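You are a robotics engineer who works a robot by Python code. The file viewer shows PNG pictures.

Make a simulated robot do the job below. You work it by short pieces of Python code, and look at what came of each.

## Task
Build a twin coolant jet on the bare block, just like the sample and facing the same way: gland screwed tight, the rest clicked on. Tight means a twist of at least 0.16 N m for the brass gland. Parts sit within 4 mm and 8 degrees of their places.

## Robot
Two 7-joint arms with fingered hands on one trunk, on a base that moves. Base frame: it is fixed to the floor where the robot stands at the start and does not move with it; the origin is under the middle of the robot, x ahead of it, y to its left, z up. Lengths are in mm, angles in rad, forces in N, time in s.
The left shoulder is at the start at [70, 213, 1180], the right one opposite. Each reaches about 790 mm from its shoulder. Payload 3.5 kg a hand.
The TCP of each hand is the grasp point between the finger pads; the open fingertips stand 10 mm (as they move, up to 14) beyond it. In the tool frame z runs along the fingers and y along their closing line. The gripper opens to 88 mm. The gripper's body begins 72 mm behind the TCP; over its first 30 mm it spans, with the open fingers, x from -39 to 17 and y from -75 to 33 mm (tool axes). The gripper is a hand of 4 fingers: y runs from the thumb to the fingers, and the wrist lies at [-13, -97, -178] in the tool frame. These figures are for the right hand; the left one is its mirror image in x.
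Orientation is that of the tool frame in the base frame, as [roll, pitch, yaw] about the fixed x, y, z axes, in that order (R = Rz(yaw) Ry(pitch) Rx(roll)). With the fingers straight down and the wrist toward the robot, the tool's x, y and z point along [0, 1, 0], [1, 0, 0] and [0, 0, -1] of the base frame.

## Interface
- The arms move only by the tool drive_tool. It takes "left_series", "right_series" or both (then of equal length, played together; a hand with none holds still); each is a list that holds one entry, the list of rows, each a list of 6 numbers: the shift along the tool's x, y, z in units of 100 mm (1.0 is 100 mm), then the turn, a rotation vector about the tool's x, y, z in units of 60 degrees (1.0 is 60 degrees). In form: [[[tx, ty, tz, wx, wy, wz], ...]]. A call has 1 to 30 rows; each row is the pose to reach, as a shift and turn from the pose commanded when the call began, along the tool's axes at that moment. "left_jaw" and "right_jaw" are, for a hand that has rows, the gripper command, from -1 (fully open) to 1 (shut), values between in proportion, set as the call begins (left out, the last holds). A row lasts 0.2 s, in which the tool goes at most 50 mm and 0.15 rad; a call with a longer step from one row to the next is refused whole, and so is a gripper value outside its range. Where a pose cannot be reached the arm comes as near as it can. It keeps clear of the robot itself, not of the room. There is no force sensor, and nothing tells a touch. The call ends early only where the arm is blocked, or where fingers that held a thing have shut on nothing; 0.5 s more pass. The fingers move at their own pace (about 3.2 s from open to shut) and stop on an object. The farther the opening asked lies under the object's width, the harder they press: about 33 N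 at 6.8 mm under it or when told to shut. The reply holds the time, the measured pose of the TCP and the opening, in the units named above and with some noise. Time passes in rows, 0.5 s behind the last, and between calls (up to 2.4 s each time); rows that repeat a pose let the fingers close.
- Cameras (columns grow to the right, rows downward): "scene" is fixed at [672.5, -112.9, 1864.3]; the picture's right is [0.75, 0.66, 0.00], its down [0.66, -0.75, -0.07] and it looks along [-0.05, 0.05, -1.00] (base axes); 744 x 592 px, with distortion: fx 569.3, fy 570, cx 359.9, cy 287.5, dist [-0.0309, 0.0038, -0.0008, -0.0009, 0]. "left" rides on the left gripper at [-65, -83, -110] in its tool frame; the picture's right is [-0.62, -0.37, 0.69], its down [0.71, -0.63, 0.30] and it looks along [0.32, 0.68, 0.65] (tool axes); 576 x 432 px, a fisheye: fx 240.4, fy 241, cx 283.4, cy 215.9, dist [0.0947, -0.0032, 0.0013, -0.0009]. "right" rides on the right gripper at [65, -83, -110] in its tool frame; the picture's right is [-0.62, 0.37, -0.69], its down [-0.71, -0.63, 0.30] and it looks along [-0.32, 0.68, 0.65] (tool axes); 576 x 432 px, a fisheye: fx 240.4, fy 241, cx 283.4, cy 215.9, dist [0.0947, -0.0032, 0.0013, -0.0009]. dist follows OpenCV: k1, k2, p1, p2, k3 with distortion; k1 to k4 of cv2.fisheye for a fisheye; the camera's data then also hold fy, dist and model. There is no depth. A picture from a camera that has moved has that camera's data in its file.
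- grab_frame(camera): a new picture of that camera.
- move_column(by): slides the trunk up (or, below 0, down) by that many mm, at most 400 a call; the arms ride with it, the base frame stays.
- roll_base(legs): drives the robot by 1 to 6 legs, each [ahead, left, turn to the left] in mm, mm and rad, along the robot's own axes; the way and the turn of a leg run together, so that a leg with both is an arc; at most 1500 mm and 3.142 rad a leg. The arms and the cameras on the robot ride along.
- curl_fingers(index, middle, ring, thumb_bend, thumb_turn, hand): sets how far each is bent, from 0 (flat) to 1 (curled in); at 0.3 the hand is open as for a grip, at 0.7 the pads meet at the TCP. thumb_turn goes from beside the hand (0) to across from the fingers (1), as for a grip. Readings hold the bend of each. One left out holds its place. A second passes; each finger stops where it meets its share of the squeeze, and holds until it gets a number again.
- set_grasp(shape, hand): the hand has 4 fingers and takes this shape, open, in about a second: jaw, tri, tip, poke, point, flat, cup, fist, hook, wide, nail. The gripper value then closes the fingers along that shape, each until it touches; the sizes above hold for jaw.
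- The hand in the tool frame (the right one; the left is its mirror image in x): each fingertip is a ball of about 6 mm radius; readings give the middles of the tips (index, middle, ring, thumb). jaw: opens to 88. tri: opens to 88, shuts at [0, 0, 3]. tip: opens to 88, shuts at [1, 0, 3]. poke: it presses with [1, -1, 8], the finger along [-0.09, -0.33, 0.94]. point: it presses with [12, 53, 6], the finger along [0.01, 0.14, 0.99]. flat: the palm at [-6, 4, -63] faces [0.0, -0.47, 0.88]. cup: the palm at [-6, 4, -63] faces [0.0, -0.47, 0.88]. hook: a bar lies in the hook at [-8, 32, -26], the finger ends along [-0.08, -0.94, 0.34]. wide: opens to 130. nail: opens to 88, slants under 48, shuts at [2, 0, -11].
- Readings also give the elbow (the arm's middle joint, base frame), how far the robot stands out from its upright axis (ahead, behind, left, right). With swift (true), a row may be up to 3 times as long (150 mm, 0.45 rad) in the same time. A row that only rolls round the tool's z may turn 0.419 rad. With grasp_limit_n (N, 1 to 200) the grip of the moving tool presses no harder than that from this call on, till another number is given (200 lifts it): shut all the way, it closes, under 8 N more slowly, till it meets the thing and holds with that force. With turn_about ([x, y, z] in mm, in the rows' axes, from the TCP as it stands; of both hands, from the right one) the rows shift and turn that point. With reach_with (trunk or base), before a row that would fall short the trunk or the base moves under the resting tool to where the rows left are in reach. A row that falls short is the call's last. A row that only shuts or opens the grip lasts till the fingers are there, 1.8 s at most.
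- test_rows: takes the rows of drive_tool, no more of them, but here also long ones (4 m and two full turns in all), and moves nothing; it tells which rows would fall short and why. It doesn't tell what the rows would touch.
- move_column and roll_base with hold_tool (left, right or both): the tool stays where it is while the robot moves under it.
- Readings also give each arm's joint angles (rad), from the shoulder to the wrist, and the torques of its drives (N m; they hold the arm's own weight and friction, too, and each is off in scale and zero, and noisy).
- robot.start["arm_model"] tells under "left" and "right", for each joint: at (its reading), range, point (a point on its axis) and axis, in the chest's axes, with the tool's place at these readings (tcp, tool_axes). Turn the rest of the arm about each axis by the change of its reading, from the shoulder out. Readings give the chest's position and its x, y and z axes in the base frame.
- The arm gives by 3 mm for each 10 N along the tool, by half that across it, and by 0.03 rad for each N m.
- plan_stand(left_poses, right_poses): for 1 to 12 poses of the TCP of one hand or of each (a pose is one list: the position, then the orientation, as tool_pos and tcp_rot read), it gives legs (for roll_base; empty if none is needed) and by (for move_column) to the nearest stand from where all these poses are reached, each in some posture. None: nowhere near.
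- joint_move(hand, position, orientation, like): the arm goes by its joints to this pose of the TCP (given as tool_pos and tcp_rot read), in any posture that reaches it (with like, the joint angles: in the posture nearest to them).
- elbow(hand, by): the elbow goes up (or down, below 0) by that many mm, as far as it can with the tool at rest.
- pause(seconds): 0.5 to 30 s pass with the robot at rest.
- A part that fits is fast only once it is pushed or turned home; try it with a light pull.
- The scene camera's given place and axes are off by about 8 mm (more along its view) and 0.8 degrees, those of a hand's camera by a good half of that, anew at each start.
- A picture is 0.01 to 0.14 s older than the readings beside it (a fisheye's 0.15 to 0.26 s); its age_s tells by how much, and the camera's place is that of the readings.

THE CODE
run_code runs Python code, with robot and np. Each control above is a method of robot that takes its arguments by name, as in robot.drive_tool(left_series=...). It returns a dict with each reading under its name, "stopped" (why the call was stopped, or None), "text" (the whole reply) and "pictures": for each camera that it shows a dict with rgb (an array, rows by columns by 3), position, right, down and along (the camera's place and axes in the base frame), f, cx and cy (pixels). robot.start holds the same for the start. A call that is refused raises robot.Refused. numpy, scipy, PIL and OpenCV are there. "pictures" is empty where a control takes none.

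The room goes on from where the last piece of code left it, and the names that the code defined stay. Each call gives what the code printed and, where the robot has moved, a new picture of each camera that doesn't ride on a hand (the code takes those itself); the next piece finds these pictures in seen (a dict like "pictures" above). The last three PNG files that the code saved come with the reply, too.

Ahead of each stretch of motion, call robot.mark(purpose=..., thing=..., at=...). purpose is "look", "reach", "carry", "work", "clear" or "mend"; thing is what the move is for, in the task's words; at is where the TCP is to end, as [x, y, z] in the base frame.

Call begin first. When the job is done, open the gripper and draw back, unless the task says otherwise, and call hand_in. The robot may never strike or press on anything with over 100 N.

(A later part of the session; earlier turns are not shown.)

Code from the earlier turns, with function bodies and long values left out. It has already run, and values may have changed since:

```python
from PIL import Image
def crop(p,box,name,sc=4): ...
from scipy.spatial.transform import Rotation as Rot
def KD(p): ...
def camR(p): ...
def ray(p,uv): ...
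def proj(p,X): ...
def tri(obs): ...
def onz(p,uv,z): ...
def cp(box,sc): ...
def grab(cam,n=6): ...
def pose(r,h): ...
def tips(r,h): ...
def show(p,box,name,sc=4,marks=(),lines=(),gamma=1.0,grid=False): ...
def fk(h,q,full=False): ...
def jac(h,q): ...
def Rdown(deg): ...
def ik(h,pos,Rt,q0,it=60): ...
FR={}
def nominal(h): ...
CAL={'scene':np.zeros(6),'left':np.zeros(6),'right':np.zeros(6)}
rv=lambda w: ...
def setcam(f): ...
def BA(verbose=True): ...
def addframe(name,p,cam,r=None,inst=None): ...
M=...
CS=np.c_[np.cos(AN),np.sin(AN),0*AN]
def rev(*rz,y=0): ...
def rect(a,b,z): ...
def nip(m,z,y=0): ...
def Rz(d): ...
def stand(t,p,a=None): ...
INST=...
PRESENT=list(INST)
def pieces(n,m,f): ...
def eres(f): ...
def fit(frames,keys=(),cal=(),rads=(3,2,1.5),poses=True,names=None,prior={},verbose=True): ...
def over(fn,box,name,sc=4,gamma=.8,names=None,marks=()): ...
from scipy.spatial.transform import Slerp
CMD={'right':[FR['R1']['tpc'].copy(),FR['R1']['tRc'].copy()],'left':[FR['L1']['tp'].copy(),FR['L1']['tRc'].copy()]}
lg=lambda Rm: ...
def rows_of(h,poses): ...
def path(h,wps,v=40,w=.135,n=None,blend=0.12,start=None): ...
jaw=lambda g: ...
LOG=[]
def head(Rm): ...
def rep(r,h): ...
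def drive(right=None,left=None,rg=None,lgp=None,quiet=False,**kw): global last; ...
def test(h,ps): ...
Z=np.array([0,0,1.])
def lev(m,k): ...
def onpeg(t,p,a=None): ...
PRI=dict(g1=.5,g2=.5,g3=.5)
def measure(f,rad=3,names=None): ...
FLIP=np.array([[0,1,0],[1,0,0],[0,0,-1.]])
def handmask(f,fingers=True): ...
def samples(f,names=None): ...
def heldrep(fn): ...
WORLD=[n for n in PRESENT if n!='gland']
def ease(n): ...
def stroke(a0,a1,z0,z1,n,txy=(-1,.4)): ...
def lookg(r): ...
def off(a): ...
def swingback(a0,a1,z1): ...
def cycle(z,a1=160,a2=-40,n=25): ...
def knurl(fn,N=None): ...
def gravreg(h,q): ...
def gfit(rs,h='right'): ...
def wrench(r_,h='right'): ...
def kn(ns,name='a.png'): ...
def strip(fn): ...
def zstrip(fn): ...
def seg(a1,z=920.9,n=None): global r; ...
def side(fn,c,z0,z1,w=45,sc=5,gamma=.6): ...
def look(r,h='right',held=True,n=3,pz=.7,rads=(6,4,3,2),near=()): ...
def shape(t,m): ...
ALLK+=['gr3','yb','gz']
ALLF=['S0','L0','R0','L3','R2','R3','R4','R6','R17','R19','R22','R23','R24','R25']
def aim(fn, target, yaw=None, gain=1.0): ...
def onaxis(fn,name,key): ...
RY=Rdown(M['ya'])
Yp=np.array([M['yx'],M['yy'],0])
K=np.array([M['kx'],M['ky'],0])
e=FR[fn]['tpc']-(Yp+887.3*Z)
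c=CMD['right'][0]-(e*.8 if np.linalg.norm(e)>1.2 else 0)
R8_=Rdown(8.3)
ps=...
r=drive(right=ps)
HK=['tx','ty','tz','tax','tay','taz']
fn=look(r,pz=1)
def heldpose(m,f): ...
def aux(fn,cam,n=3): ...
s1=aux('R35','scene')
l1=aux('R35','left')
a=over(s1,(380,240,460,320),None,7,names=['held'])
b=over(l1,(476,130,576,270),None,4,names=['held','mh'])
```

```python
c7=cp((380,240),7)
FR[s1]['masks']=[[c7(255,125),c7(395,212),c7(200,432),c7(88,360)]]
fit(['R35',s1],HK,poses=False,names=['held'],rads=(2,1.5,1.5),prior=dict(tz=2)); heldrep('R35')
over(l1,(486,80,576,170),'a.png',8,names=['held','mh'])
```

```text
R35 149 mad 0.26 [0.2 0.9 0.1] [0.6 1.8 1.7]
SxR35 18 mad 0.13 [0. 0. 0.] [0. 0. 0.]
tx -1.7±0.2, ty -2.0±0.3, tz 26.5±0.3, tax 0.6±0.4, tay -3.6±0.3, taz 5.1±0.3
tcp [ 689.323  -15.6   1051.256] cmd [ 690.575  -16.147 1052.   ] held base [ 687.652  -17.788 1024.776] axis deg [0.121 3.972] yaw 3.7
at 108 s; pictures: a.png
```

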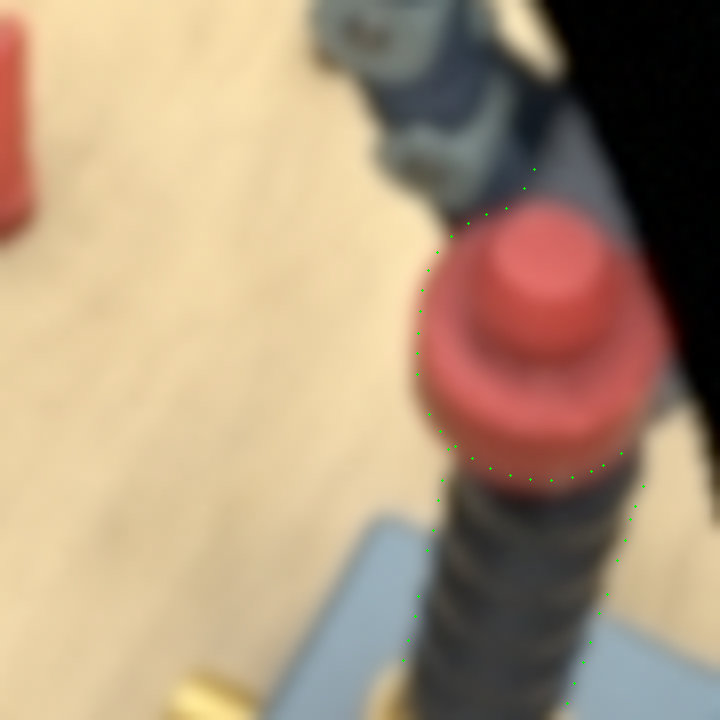

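```python
zY=M['hz']+M['hh']; pY,RY2=aim('R35',K+zY*Z+[-.6,0,0],yaw=8.5); print(pY,head(RY2))
mid=Slerp([0,1],Rot.from_matrix([CMD['right'][1],RY2]))(.65).as_matrix()
r=drive(right=[(CMD['right'][0]*.35+(pY+18*Z)*.65,mid)]+[(pY+z*Z,RY2) for z in (16,12.5,9,6,4,3.5)])
def look3(r,pz=1):
    fn=look(r,pz=pz); print(*wrench(r)); return fn
fn=look3(r); s1=aux(fn,'scene')
a=over(s1,(380,240,460,320),None,7,names=['held']); b=over(fn,(180,195,320,335),None,4,gamma=.6)
Image.fromarray(np.hstack([a,b])).save('a.png')
```

```text
[ 692.807  -16.211 1030.422] 13.108992929082525
right t 109.4 stop None pos [ 691.9  -16.2 1034.9] err [-0.9  0.   1. ] rerr [-1. -3.  5.] head 13.4 gap 9.8
  tips [[8.5, 9.2, 4.2], [-7.1, 12.8, 2.6], [-21.5, -2.7, -54.0], [-4.4, -13.8, 1.9]] 
  q [2.473, 0.14, 0.77, 1.979, 0.579, 0.058, -0.007] tau [11.26, 2.24, 3.06, -3.59, -0.15, 0.53, 0.14] chest [197.5, 1.2, 1178.7]
R36 579 mad 0.17 [-0.3  0.1  1. ] [-0.4  0.2  0.6]

R36 61 mad 0.50 [-0.3  0.1  1. ] [-0.4  0.2  0.6]
tx -2.2±0.3, ty -2.5±0.3, tz 25.8±0.6, tax 1.5±0.9, tay -3.4±0.4, taz 4.2±0.9
tcp [ 692.747  -16.161 1035.011] cmd [ 692.807  -16.211 1033.922] held base [ 690.782  -17.136 1009.055] axis deg [ 0.82  -0.297] yaw 9.3
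tcp [ 692.747  -16.161 1035.011] cmd [ 692.807  -16.211 1033.922] rerr [-0.9 -3.   5.5]
[ 0.967  0.503 -0.718 -0.021  0.068 -0.033] [0.864 0.661 0.918 0.128 0.123 0.089]
at 109 s; pictures: scene, a.png
```

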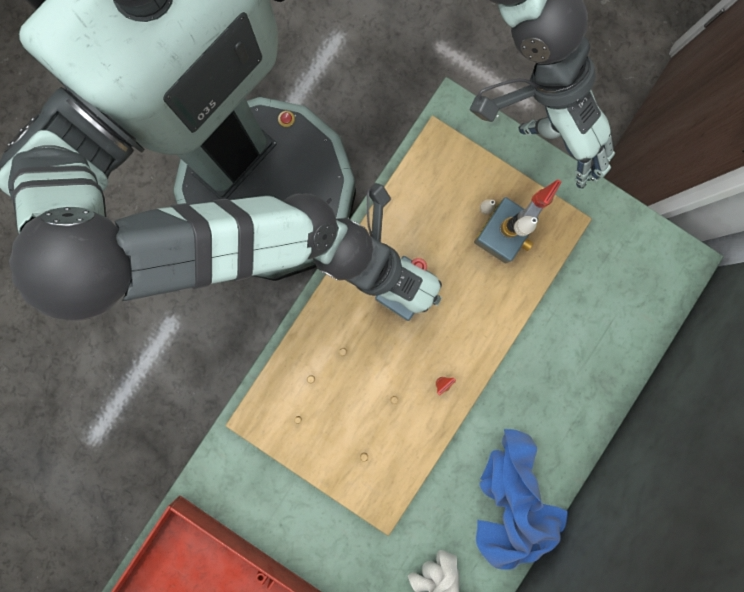

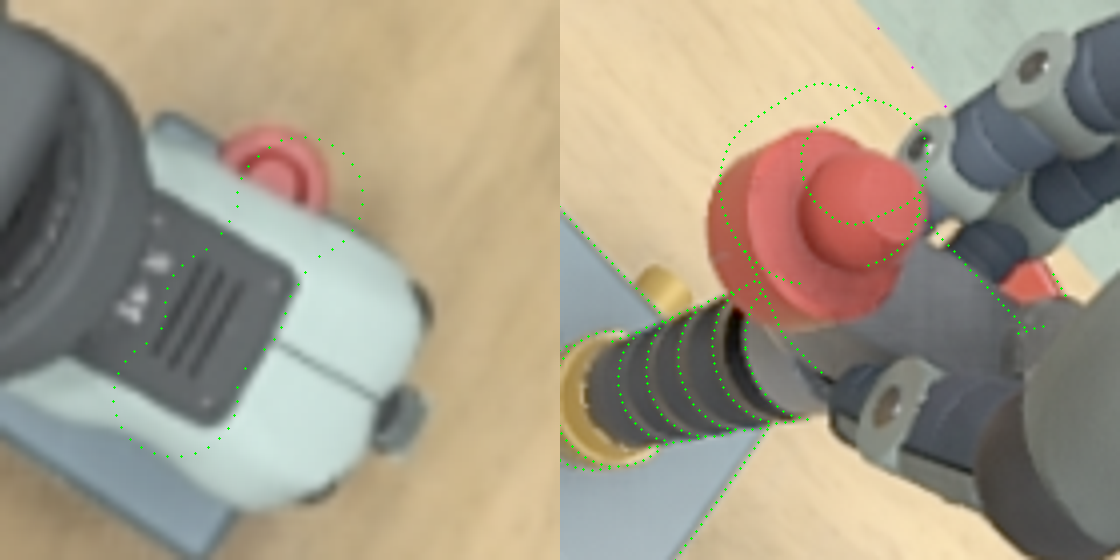

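```python
FR[s1]['masks']=[[c7(205,155),c7(345,218),c7(260,520),c7(60,420)]]
M.update(taz=-12,tx=-1.5,ty=-2)
fit(['R36'],HK,poses=False,names=['held'],rads=(6,4,3),prior=dict(tz=2),verbose=False)
fit(['R36',s1],HK,poses=False,names=['held'],rads=(3,2,1.5),prior=dict(tz=2)); heldrep('R36')
l1=aux('R36','left'); fit([l1],names=['sblock','sw','sr','sY','sh','red','board','white'])
a=over(s1,(380,240,460,320),None,7,names=['held']); b=over('R36',(180,195,320,335),None,4,gamma=.6); c_=over(l1,(506,100,576,170),None,8)
Image.fromarray(np.hstack([a,b,c_])).save('a.png'); print([l[0]['right_bend'] for l in LOG[-3:]])
```

```text
R36 148 mad 0.33 [-0.3  0.1  1. ] [-0.4  0.2  0.6]
SxR36 11 mad 0.55 [0. 0. 0.] [0. 0. 0.]
tx -2.6±0.2, ty -3.1±0.2, tz 26.6±0.3, tax 3.6±0.4, tay -1.2±0.3, taz -12.8±0.2
tcp [ 692.747  -16.161 1035.011] cmd [ 692.807  -16.211 1033.922] held base [ 690.333  -17.632 1008.283] axis deg [ 3.005 -1.564] yaw 26.4
LxR36 298 mad 0.13 [0.5 0.3 0.3] [ 0.1 -0.2 -0.2]

[[0.64, 0.64, 0.96, 0.63, 1.0], [0.64, 0.66, 1.0, 0.63, 1.0], [0.66, 0.64, 1.0, 0.63, 1.0]]
at 109 s; pictures: a.png
```

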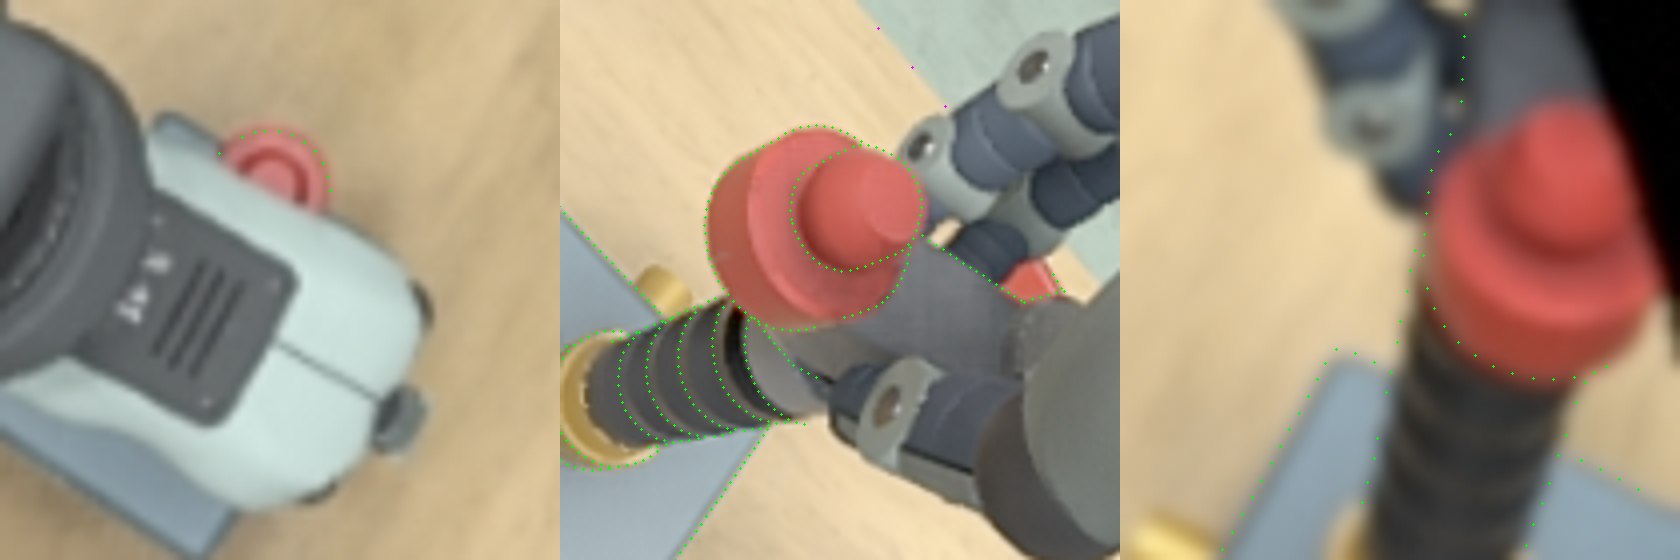

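```python
robot.mark(purpose='mend',thing='Y piece',at=[691,-16,1032])
def about(c,deg,d=(0,0,0),h='right',w=None):
    p,Rm=CMD[h]; D=Rz(deg) if w is None else rv(np.radians(w))@Rz(deg); c=np.array(c,float); return (c+D@(p-c)+d, D@Rm)
r=drive(right=[about(K,-4.6*s_,np.array([-1.2,.5,-2.5])*s_) for s_ in (.4,.8,.95,1,1)],rg=14.5)
def lookY(r,taz=None):
    fn=look(r,held=False); FR[fn]['inst']=WORLD+['held']; fit([fn],names=WORLD,verbose=False); best=None; M0={k:M[k] for k in HK}
    for a in ([M['taz'],-10,-3,4,11] if taz is None else taz):
        M.update(M0); M['taz']=a; fit([fn],HK,poses=False,names=['held'],rads=(6,4,3,2,1.5),prior=dict(tz=2),verbose=False); e=eres(FR[fn]); sc=(np.abs(e)<.6).sum()
        if best is None or sc>best[0]: best=(sc,{k:M[k] for k in HK})
    M.update(best[1]); print(best[0],{k:round(v,1) for k,v in best[1].items()}); heldrep(fn); print(*wrench(r)); return fn
fn=lookY(r); s1=aux(fn,'scene')
a=over(s1,(380,240,460,320),None,7,names=['held']); b=over(fn,(180,195,320,335),None,4,gamma=.6)
Image.fromarray(np.hstack([a,b])).save('a.png')
```

```text
right t 110.5 stop None pos [ 691.1  -16.5 1031. ] err [-0.5 -0.6 -0.4] rerr [-0.  0.  2.] head 8.6 gap 14.3
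  tips [[8.8, 11.3, 4.5], [-7.0, 14.9, 4.2], [-21.5, -2.7, -54.0], [-3.8, -17.0, 2.1]] 
  q [2.475, 0.103, 0.78, 1.981, 0.63, 0.065, 0.101] tau [10.63, 2.3, 2.49, -3.26, 0.12, 0.41, 0.1] chest [197.5, 1.2, 1178.7]
R37 566 mad 0.19 [-0.2  2.4  0.3] [-0.9  0.9  7.6]

tcp [ 691.158  -14.821 1031.245] cmd [ 691.595  -15.89  1031.422] rerr [-1.2 -0.3  9.1]
111 {'tx': -4.5, 'ty': -2.1, 'tz': 27.2, 'tax': 3.1, 'tay': -5.9, 'taz': -11.6}
tcp [ 691.212  -14.853 1031.255] cmd [ 691.595  -15.89  1031.422] held base [ 689.841  -17.765 1003.823] axis deg [1.407 2.539] yaw 20.7
[ 1.152  0.125 -2.101 -0.06   0.058 -0.046] [0.868 0.648 0.925 0.129 0.123 0.089]
at 111 s; pictures: scene, a.png
```

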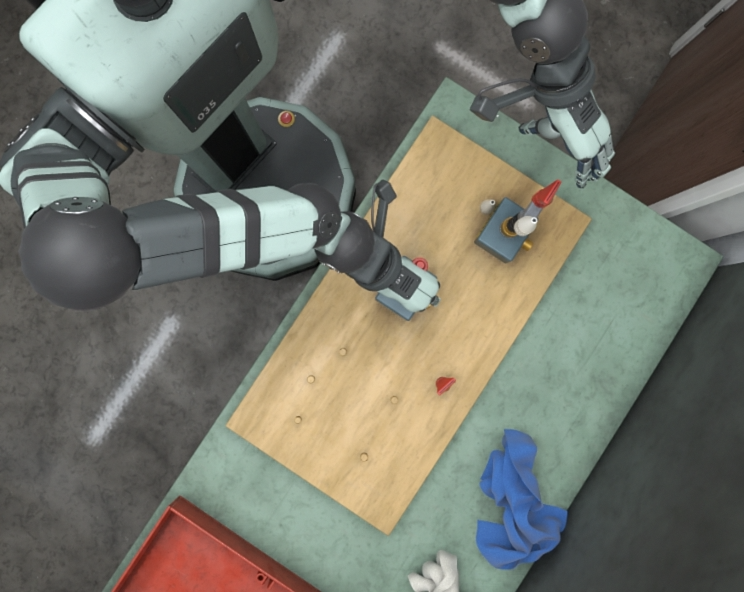

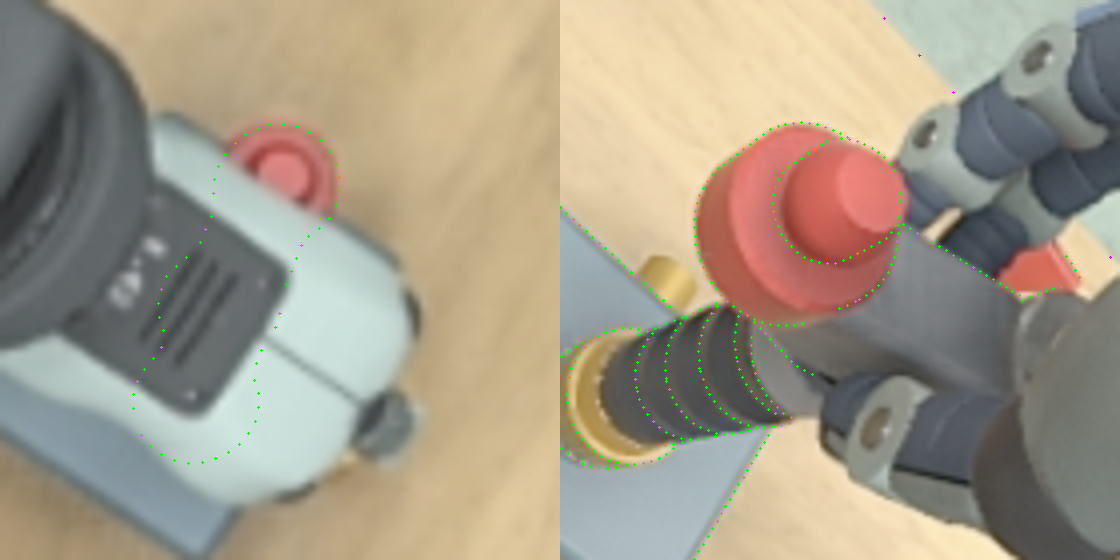

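```python
r=drive(right=[about(K,-12.4*s_,np.array([0,-.8,0])*s_) for s_ in (.3,.7,.95,.99,1)])
fn=lookY(r); s1=aux(fn,'scene')
M.update(Yz=1003.,Ya=8.3); INST['mY']=('Y',lambda m,f:(np.array([m['kx'],m['ky'],m['Yz']]),Rz(m['Ya'])))
onaxis(fn,'mY',['Yz','Ya'])
a=over(s1,(380,240,460,320),None,7,names=['held']); b=over(fn,(180,195,320,335),None,4,gamma=.6)
Image.fromarray(np.hstack([a,b])).save('a.png')
```

```text
right t 111.8 stop None pos [ 692.2  -17.1 1032.5] err [ 0.6 -0.2  1.1] rerr [-4. -3.  5.] head -3.6 gap 14.4
  tips [[8.8, 11.3, 4.5], [-7.0, 14.9, 4.2], [-21.5, -2.7, -54.0], [-3.8, -17.0, 2.1]] 
  q [2.484, 0.005, 0.81, 1.953, 0.768, 0.026, 0.358] tau [10.6, 3.39, 2.16, -3.47, 0.13, 0.57, 0.05] chest [197.5, 1.3, 1178.7]
R38 555 mad 0.22 [-0.3  0.9  1. ] [-0.3  0.4  0.4]

tcp [ 692.326  -16.409 1032.074] cmd [ 691.627  -16.915 1031.422] rerr [-4.1 -4.4  5.4]
113 {'tx': -3.4, 'ty': -2.8, 'tz': 26.9, 'tax': 3.4, 'tay': -5.3, 'taz': -11.2}
tcp [ 692.329  -16.473 1032.032] cmd [ 691.627  -16.915 1031.422] held base [ 689.896  -17.961 1004.895] axis deg [2.017 1.731] yaw 7.7
[ 1.922  0.424 -2.069 -0.016  0.065  0.072] [0.871 0.615 0.908 0.129 0.123 0.09 ]
R38 [('Yz', 1005.7), ('Ya', 8.24)]
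at 112 s; pictures: scene, a.png
```

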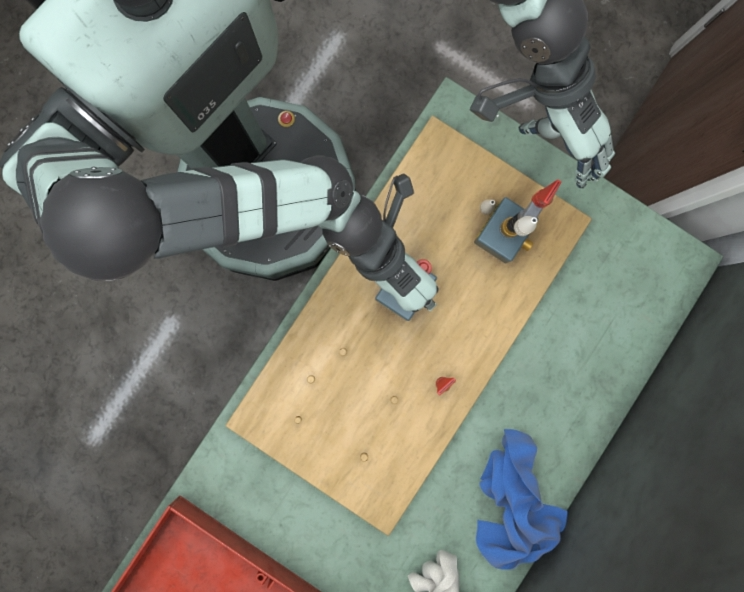

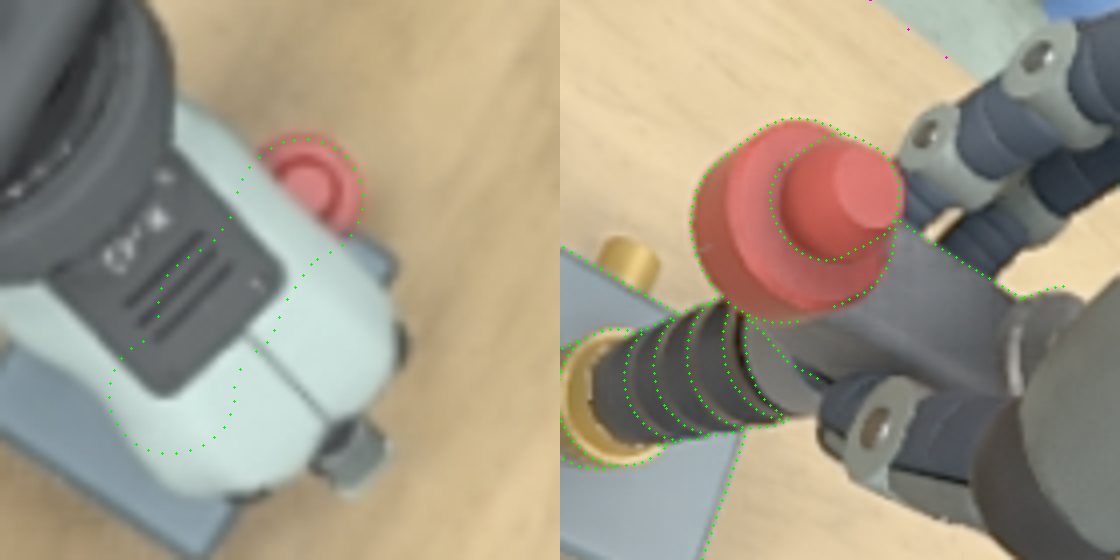

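```python
robot.mark(purpose='work',thing='Y piece',at=[691,-17,1029])
pY,RY2=CMD['right'][0]+[-.5,0,0],CMD['right'][1]
r=drive(right=[(pY+z*Z,RY2) for z in (-1.2,-2.2,-2.8,-3)],rg=0,grasp_limit_n=12)
fn=lookY(r); onaxis(fn,'mY',['Yz','Ya'])
over(fn,(180,195,320,335),'a.png',4,gamma=.6)
```

```text
right t 113.1 stop None pos [ 691.2  -18.5 1030.4] err [ 0.1 -1.6  2. ] rerr [-4. -5.  5.] head -3.6 gap 11.7
  tips [[8.1, 9.2, 4.1], [-7.1, 13.0, 3.1], [-21.3, -5.3, -50.7], [-1.7, -13.9, 2.1]] 
  q [2.482, 0.005, 0.808, 1.96, 0.766, 0.035, 0.361] tau [9.5, 3.46, 1.79, -2.56, 0.24, -0.02, 0.03] chest [197.2, 1.5, 1178.7]
R39 568 mad 0.21 [0.1 1.7 0.4] [-0.4 -0.2  2.3]

tcp [ 691.391  -16.721 1029.809] cmd [ 691.127  -16.915 1028.422] rerr [-4.  -5.6  7.6]
103 {'tx': -3.2, 'ty': -2.0, 'tz': 26.1, 'tax': 3.2, 'tay': -5.7, 'taz': -8.1}
tcp [ 691.452  -16.724 1029.806] cmd [ 691.127  -16.915 1028.422] held base [ 689.803  -18.111 1003.564] axis deg [1.893 2.071] yaw 4.7
[ 0.276 -0.687 -3.409  0.012  0.16   0.037] [0.873 0.616 0.915 0.129 0.123 0.09 ]
R39 [('Yz', 1004.21), ('Ya', 5.49)]
at 113 s; pictures: scene, a.png
```

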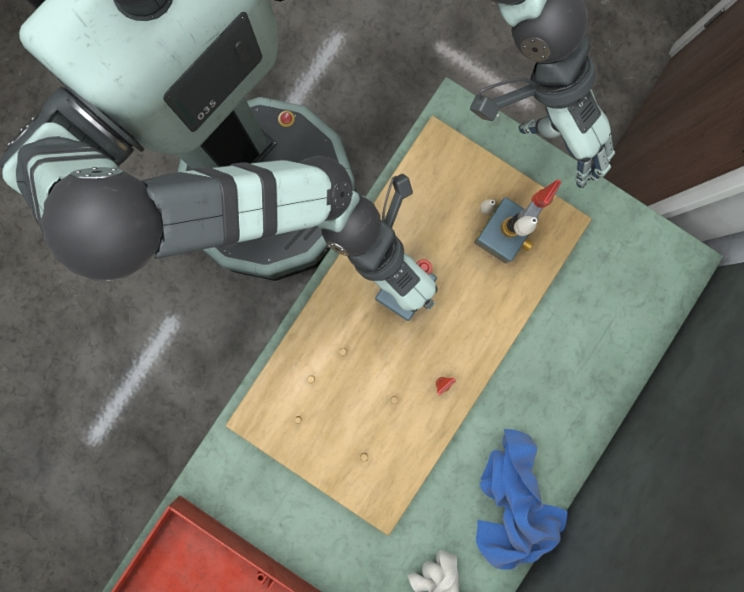

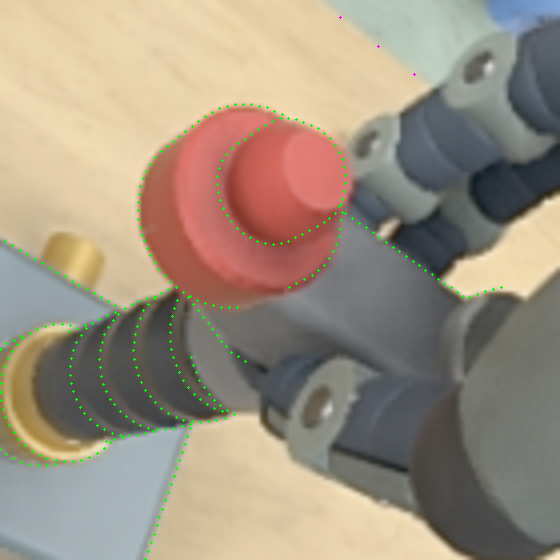

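```python
pY,RY2=about(K,2.8)
r=drive(right=[(pY+z*Z,RY2) for z in (0,-2,-4.5,-7,-8.5,-9)])
fn=lookY(r); onaxis(fn,'mY',['Yz','Ya'])
over(fn,(180,195,320,335),'a.png',4,gamma=.6)
```

```text
right t 114.4 stop None pos [ 691.4  -17.1 1027.6] err [ 0.2 -0.2  8.2] rerr [  0. -14.  -1.] head -1.1 gap 11.6
  tips [[9.3, 10.1, 4.2], [-7.1, 13.0, 3.1], [-21.2, -4.1, -55.3], [-2.6, -13.7, 1.9]] 
  q [2.471, 0.021, 0.796, 1.963, 0.737, 0.063, 0.314] tau [3.83, 0.72, 0.22, 0.72, -0.18, -1.12, -0.08] chest [194.7, 2.2, 1179.5]
R40 570 mad 0.19 [ 0.3  0.8 -0. ] [-1.   0.1  0.3]

tcp [ 692.145  -16.594 1027.546] cmd [ 691.163  -16.887 1019.422] rerr [ -0.3 -14.4  -1.4]
104 {'tx': -2.5, 'ty': -3.4, 'tz': 24.3, 'tax': 4.5, 'tay': -5.3, 'taz': -9.8}
tcp [ 692.225  -16.578 1027.607] cmd [ 691.163  -16.887 1019.422] held base [ 689.419  -17.41  1003.074] axis deg [2.518 1.73 ] yaw 8.7
[  1.83    0.55  -18.105  -0.025   0.066   0.03 ] [0.879 0.623 0.923 0.129 0.123 0.092]
R40 [('Yz', 1003.14), ('Ya', 8.85)]
at 114 s; pictures: scene, a.png
```

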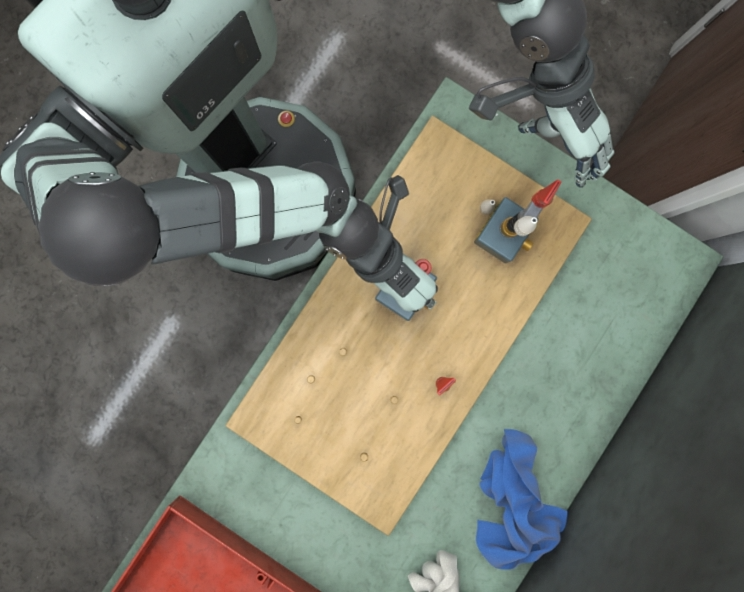

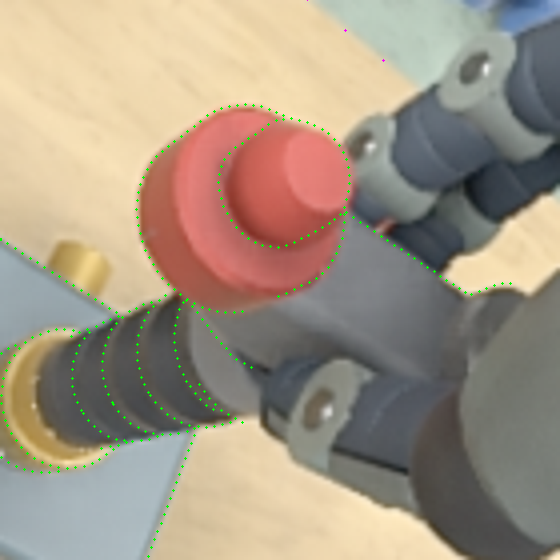

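```python
r=drive(right=[(pY+z*Z,RY2) for z in (-4,0,2.2,3,3.2)])
fn=lookY(r); onaxis(fn,'mY',['Yz','Ya'])
```

```text
right t 115.6 stop None pos [ 691.   -17.8 1031.5] err [-0.2 -0.9 -0.1] rerr [-4. -4. -1.] head -1.1 gap 11.0
  tips [[9.3, 10.1, 4.2], [-6.1, 12.8, 4.4], [-21.2, -4.1, -55.3], [-1.6, -14.2, 1.6]] 
  q [2.487, 0.023, 0.803, 1.969, 0.74, 0.044, 0.316] tau [13.11, 3.81, 3.25, -3.59, 0.32, 0.46, 0.11] chest [198.4, 1.5, 1179.5]
R41 568 mad 0.21 [ 0.4  1.2 -0.5] [-0.5  1.2  2.6]

tcp [ 692.104  -16.687 1029.75 ] cmd [ 691.163  -16.887 1031.622] rerr [-5.2 -3.3  1. ]
96 {'tx': -2.7, 'ty': -2.9, 'tz': 26.8, 'tax': 4.0, 'tay': -5.4, 'taz': -9.6}
tcp [ 692.048  -16.791 1029.732] cmd [ 691.163  -16.887 1031.622] held base [ 689.573  -17.744 1002.804] axis deg [2.6  2.08] yaw 8.7
[-3.068 -0.867  5.284 -0.041  0.026 -0.048] [0.874 0.622 0.918 0.129 0.123 0.091]
R41 [('Yz', 1003.18), ('Ya', 8.91)]
at 116 s; pictures: scene
```

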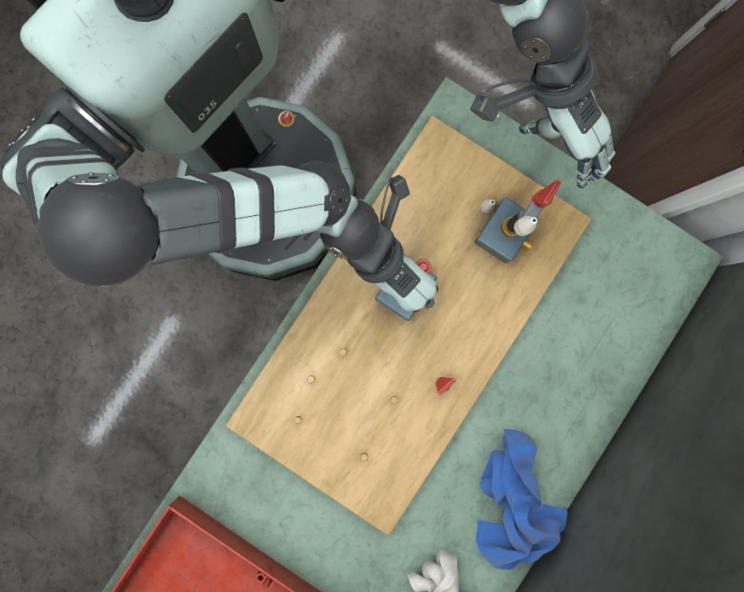

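```python
WORLD.append('mY'); M['Yz']=1003.1
Rp=np.array([M['rx'],M['ry'],0]); RR=Rdown(M['ra'])
robot.mark(purpose='clear',thing='Y piece',at=[691,-17,1072])
r=drive(right=[(pY+.3*Z,RY2)]*3+[(pY+z*Z,RY2) for z in (7,24,44)],rg=40,quiet=True)
robot.mark(purpose='reach',thing='red fan nozzle',at=[849,-95,893])
ps=path('right',[(K*.7+Rp*.3+1082*Z,Rdown(-4)),(Rp+1000*Z,RR),(Rp+924*Z,RR)],v=34,blend=.08)+[(Rp+921*Z,RR)]
print(np.array([p for p,_ in ps[:4]]))
r=drive(right=ps,rg=32)
fn=look(r,held=False,near=['red']); print(*wrench(r))
over(fn,(110,170,380,380),'a.png',3,gamma=.8)
addframe('S2',grab('scene',3),'scene',r,inst=WORLD); onaxis('S2','mY',['Ya']); over('S2',(370,240,460,330),'b.png',6)
```

```text
[[ 704.019  -23.168 1075.04 ]
 [ 728.086  -34.939 1078.837]
 [ 753.968  -47.725 1070.314]
 [ 778.116  -59.753 1052.536]]
right t 119.8 stop None pos [850.7 -96.  921.7] err [ 1.4 -0.8  0.7] rerr [-4. -0.  4.] head -7.0 gap 31.9
  tips [[7.1, 21.7, 3.6], [-7.6, 21.9, 4.6], [-21.5, -5.5, -45.8], [0.8, -22.8, 2.3]] 
  q [1.998, -0.026, 0.506, 1.248, 0.574, -0.056, -0.035] tau [16.52, 2.18, 1.75, -3.31, -0.1, 0.52, 0.1] chest [197.6, 2.6, 1177.8]
R42 119 mad 0.12 [0.1 1.1 0.9] [-1.   2.1 -1.8]

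tcp [850.498 -95.025 921.991] cmd [849.302 -95.212 921.   ] rerr [-4.4  1.3  2.9]
[ 0.378 -0.648 -0.916  0.135 -0.025  0.086] [0.99  0.503 0.856 0.121 0.131 0.083]
S2 [('Ya', 9.32)]
at 120 s; pictures: scene, a.png, b.png
```

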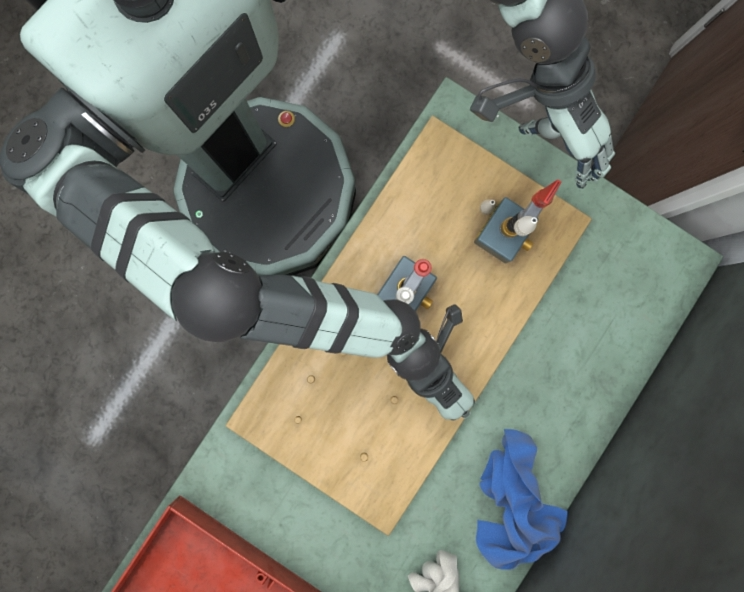

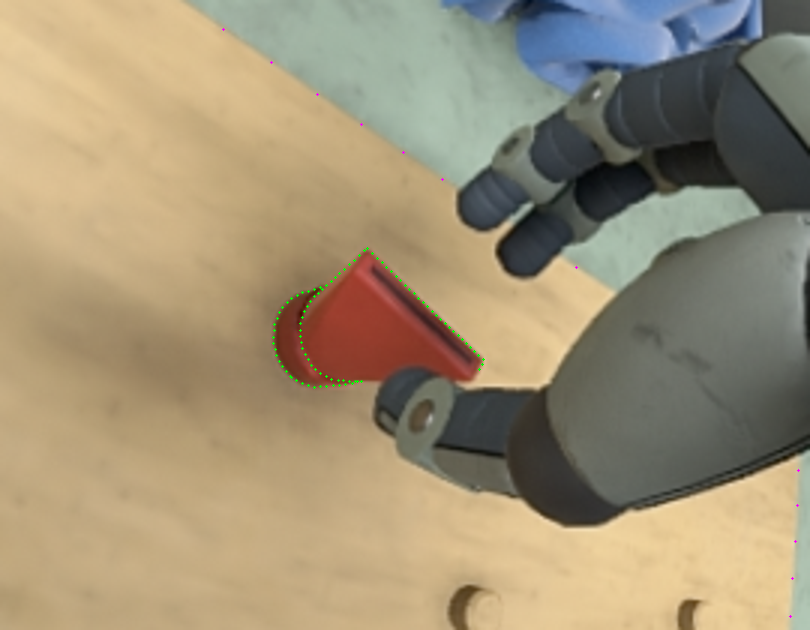

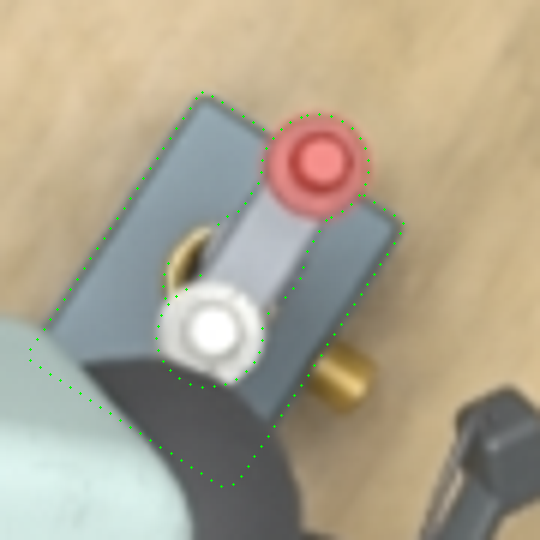

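```python
CH=np.array([199,1,1176.5])
def armpts(h,q): 
    pos,Rt,P,A=fk(h,q,True); return P+CH
def segd(X,a,b): t=np.clip((X-a)@(b-a)/((b-a)@(b-a)),0,1); return np.linalg.norm(X-a-t[:,None]*(b-a),axis=1).min()
def clear(h,q,names):
    P=armpts(h,q); X=np.vstack([p for n in names for p in pieces(n,M,None)]); return [round(segd(X,P[i],P[i+1])) for i in (3,4,5)]
q=r['right_joint angles']; P=armpts('right',q); print(P[3:],clear('right',q,['mY']))
for a in (-6.8,0,8):
    q2,e=ik('right',Rp+892*Z-CH,Rdown(a),q); print(a,armpts('right',q2)[4:].round(),clear('right',q2,['mY']))
f=FR['S2']; circ=[proj(f,P[i]+CS*40) for i in (4,5,6)]
show(f,(290,240,490,430),'a.png',4,marks=proj(f,P[4:]),lines=circ)
```

```text
[[ 544.491 -190.538 1276.531]
 [ 704.25   -90.558 1156.351]
 [ 750.77   -96.525 1101.426]
 [ 783.857 -100.625 1057.656]] [114, 90, 89]
-6.8 [[ 707.  -91. 1127.]
 [ 752.  -96. 1070.]
 [ 784. -100. 1026.]] [88, 73, 74]
0 [[ 708. -108. 1127.]
 [ 752. -108. 1070.]
 [ 785. -108. 1026.]] [98, 82, 82]
8 [[ 710. -127. 1126.]
 [ 755. -121. 1070.]
 [ 788. -117. 1026.]] [111, 93, 94]
at 120 s; pictures: a.png
```

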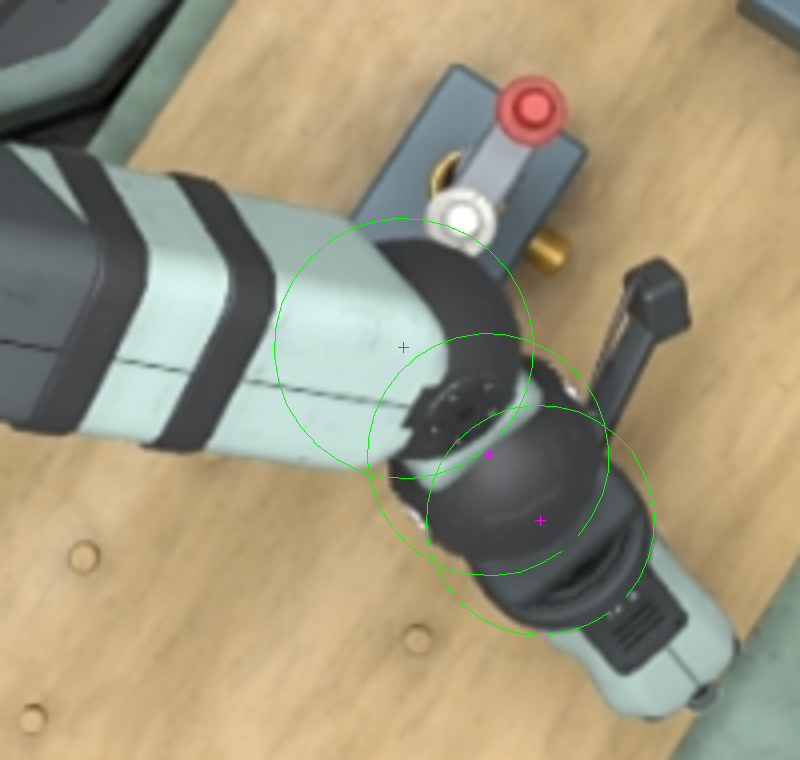

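```python
c=Rp+[-1.1,-.2,0]
r=drive(right=[(c+z*Z,RR) for z in (914,903,895,891.8,891.3)])
fn=look(r,held=False,near=['red']); e=FR[fn]['tpc']-(Rp+892.5*Z); print(e)
c=CMD['right'][0]-(e*.8 if np.linalg.norm(e)>1.2 else 0)
r=drive(right=[(c,RR)]*6,rg=0,grasp_limit_n=12)
fn=look(r,held=False,near=['red']); print(*wrench(r))
over(fn,(180,200,340,340),'a.png',5,gamma=.8)
```

```text
right t 120.9 stop None pos [848.8 -97.1 892.4] err [ 0.6 -1.7  1.1] rerr [-4. -0.  4.] head -7.0 gap 31.9
  tips [[7.1, 21.7, 3.6], [-7.6, 21.9, 4.6], [-21.5, -5.5, -45.8], [0.8, -22.8, 2.3]] 
  q [1.932, -0.035, 0.489, 1.223, 0.553, -0.016, -0.031] tau [16.07, 1.96, 1.82, -3.29, -0.17, 0.55, 0.12] chest [197.5, 2.5, 1177.8]
R43 112 mad 0.13 [1.1 1.4 0.8] [ 0.6  0.8 -0.9]

tcp [850.151 -96.123 893.395] cmd [848.202 -95.412 891.3  ] rerr [-2.3 -0.2  3.4]
[ 0.849 -0.911  0.895]
right t 122.6 stop None pos [848.9 -94.5 892.9] err [1.4 0.2 2.3] rerr [-2. -0.  4.] head -7.0 gap 13.5
  tips [[6.0, 11.1, 2.9], [-6.6, 11.1, 3.0], [-21.1, -6.1, -47.8], [-0.2, -12.2, 2.4]] 
  q [1.93, -0.038, 0.489, 1.222, 0.553, -0.014, -0.028] tau [16.49, 1.67, 2.19, -3.43, -0.03, 0.5, 0.12] chest [197.5, 2.5, 1177.8]
R44 97 mad 0.15 [ 1.6  0.3 -1.2] [-2.2  7.8  1.5]

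tcp [850.583 -95.113 890.574] cmd [847.523 -94.683 890.584] rerr [-3.6  6.7  5.5]
[ 0.08  -0.072 -0.459  0.016 -0.01  -0.017] [1.014 0.504 0.909 0.122 0.131 0.083]
at 123 s; pictures: scene, a.png
```

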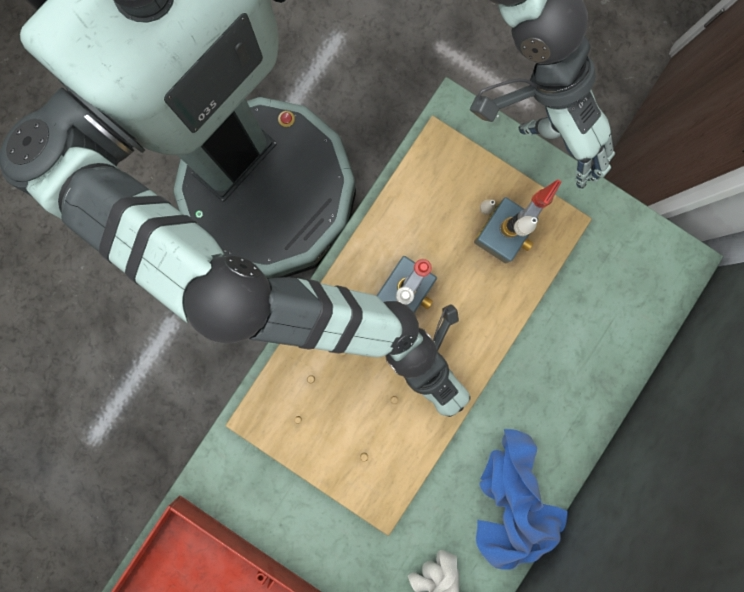

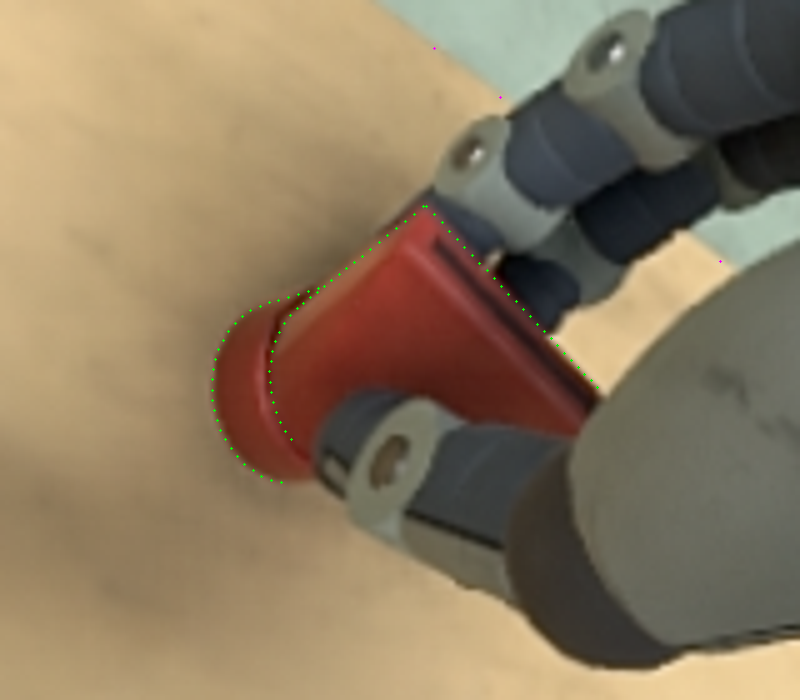

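```python
M['Ya']=9.0
OR=K+Rz(M['Ya'])[:,1]*M['yd']; OW=K-Rz(M['Ya'])[:,1]*M['yd']; zN=M['Yz']+M['yh']; print(OR,OW,zN)
robot.mark(purpose='carry',thing='red fan nozzle',at=[687,7,1073])
ps=[(c+z*Z,RR) for z in (2,7,15)]
ps+=path('right',[(Rp+1050*Z,Rdown(0)),((Rp+OR)/2+1118*Z,Rdown(5)),(OR+1112*Z,R8_),(OR+1096*Z,R8_)],v=32,start=ps[-1],blend=.08)+[(OR+1095*Z,R8_)]
test('right',ps)
r=drive(right=ps)
WORLD.remove('red'); INST['held']=('red',heldpose); M.update(tx=0,ty=0,tz=31.5,tax=0,tay=0,taz=0)
fn=lookY(r)
over(fn,(100,150,380,360),'a.png',4,gamma=.7)
```

```text
[686.818   7.574   0.   ] [694.332 -39.868   0.   ] 1041.5209979124
every row is in reach
right fingertips at the last pose, as now bent (base frame): [[696.0, 16.0, 1093.0], [698.0, 2.0, 1093.0], [683.0, -14.0, 1145.0], [674.0, 6.0, 1094.0]]
right t 126.5 stop None pos [ 687.8    6.4 1095.3] err [ 1.  -1.2  0.3] rerr [-2. -7.  3.] head 8.5 gap 12.1
  tips [[6.6, 9.7, 2.6], [-6.7, 10.5, 2.7], [-20.4, -4.3, -54.8], [-0.2, -13.2, 2.9]] 
  q [2.628, 0.01, 0.84, 1.871, 0.689, -0.18, 0.112] tau [10.36, 3.91, 2.22, -3.84, 0.09, 0.43, 0.15] chest [197.0, 1.4, 1179.4]
R45 583 mad 0.17 [-0.   1.1  1.6] [-1.9 -0.5 -0.1]

tcp [ 687.857    7.224 1096.589] cmd [ 686.818    7.574 1095.   ] rerr [-3.9 -8.1  4. ]
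57 {'tx': 0.2, 'ty': -1.5, 'tz': 31.9, 'tax': 2.1, 'tay': -0.1, 'taz': 0.9}
tcp [ 687.869    7.189 1096.647] cmd [ 686.818    7.574 1095.   ] held base [ 686.6      7.072 1064.75 ] axis deg [1.63  0.618] yaw 7.6
[-0.533  0.108 -0.149 -0.017 -0.02  -0.075] [0.835 0.613 0.793 0.128 0.125 0.085]
at 127 s; pictures: scene, a.png
```

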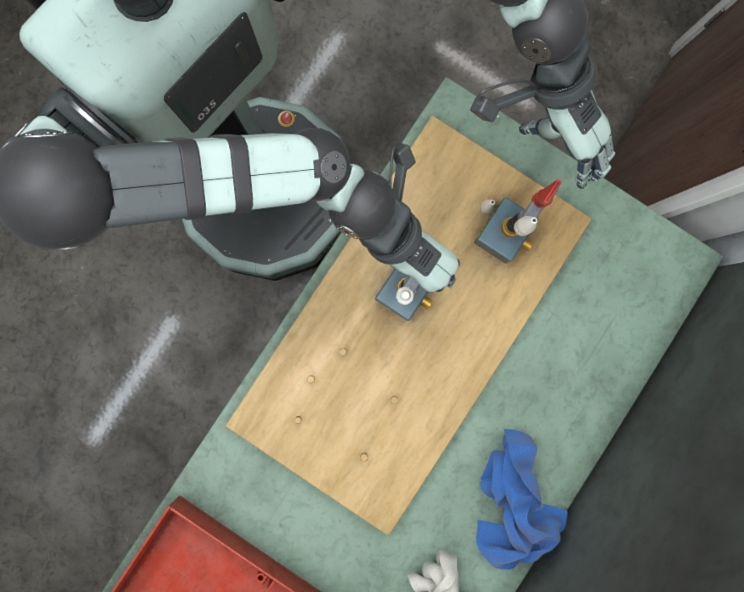

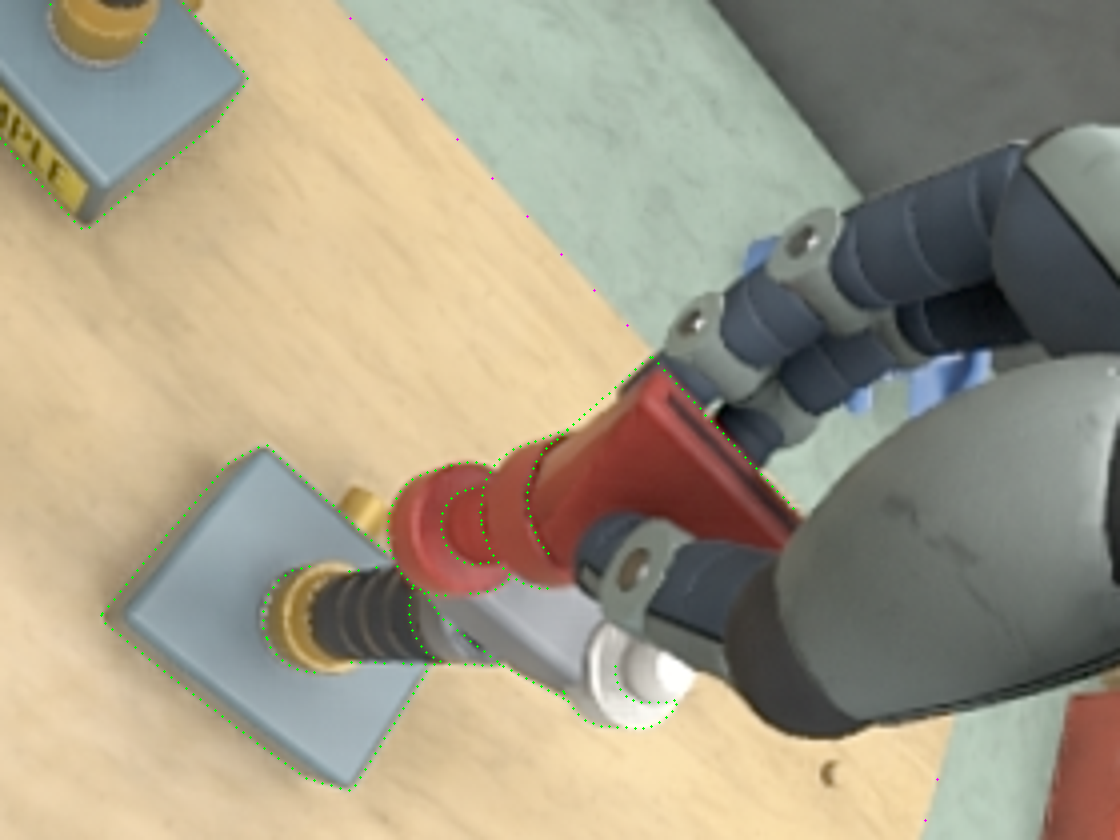

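```python
pR,RR2=aim(fn,OR+zN*Z+[-.2,0,0],yaw=8.6,gain=.7); print(pR,head(RR2))
r=drive(right=[(pR+z*Z,RR2) for z in (19,14,10,6.5,3.5,1.7,1.2)])
fn=lookY(r)
M.update(Rz_=zN,Ra=8.5); INST['mr']=('red',lambda m,f:(np.array([m['kx'],m['ky'],m['Rz_']])+Rz(m['Ya'])[:,1]*m['yd'],Rz(m['Ra'])))
onaxis(fn,'mr',['Rz_','Ra'])
over(fn,(180,205,330,345),'a.png',5,gamma=.7)
```

```text
[ 686.204    7.845 1071.79 ] 9.305906996290945
right t 128.0 stop None pos [ 687.2    8.4 1073.6] err [1.  0.6 0.6] rerr [-0. -1.  5.] head 9.6 gap 11.7
  tips [[8.3, 10.8, 3.3], [-6.7, 10.5, 2.7], [-20.4, -4.3, -54.8], [-0.2, -13.2, 2.9]] 
  q [2.59, 0.007, 0.826, 1.915, 0.665, -0.089, 0.129] tau [10.23, 4.08, 2.19, -3.2, -0.04, 0.33, 0.08] chest [196.9, 1.5, 1179.4]
R46 581 mad 0.17 [-0.8  1.   1. ] [-0.1  1.5  0.3]

tcp [ 686.312    8.577 1074.79 ] cmd [ 686.204    7.845 1072.99 ] rerr [-0.4 -0.1  4.6]
59 {'tx': -0.2, 'ty': -2.0, 'tz': 32.3, 'tax': 3.1, 'tay': -0.6, 'taz': -0.6}
tcp [ 686.316    8.607 1074.855] cmd [ 686.204    7.845 1072.99 ] held base [ 685.013    8.365 1042.503] axis deg [1.772 0.696] yaw 10.1
[-0.765 -0.292 -0.826  0.082  0.006  0.071] [0.855 0.63  0.842 0.128 0.124 0.088]
R46 [('Rz_', 1042.11), ('Ra', 10.23)]
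at 128 s; pictures: scene, a.png
```

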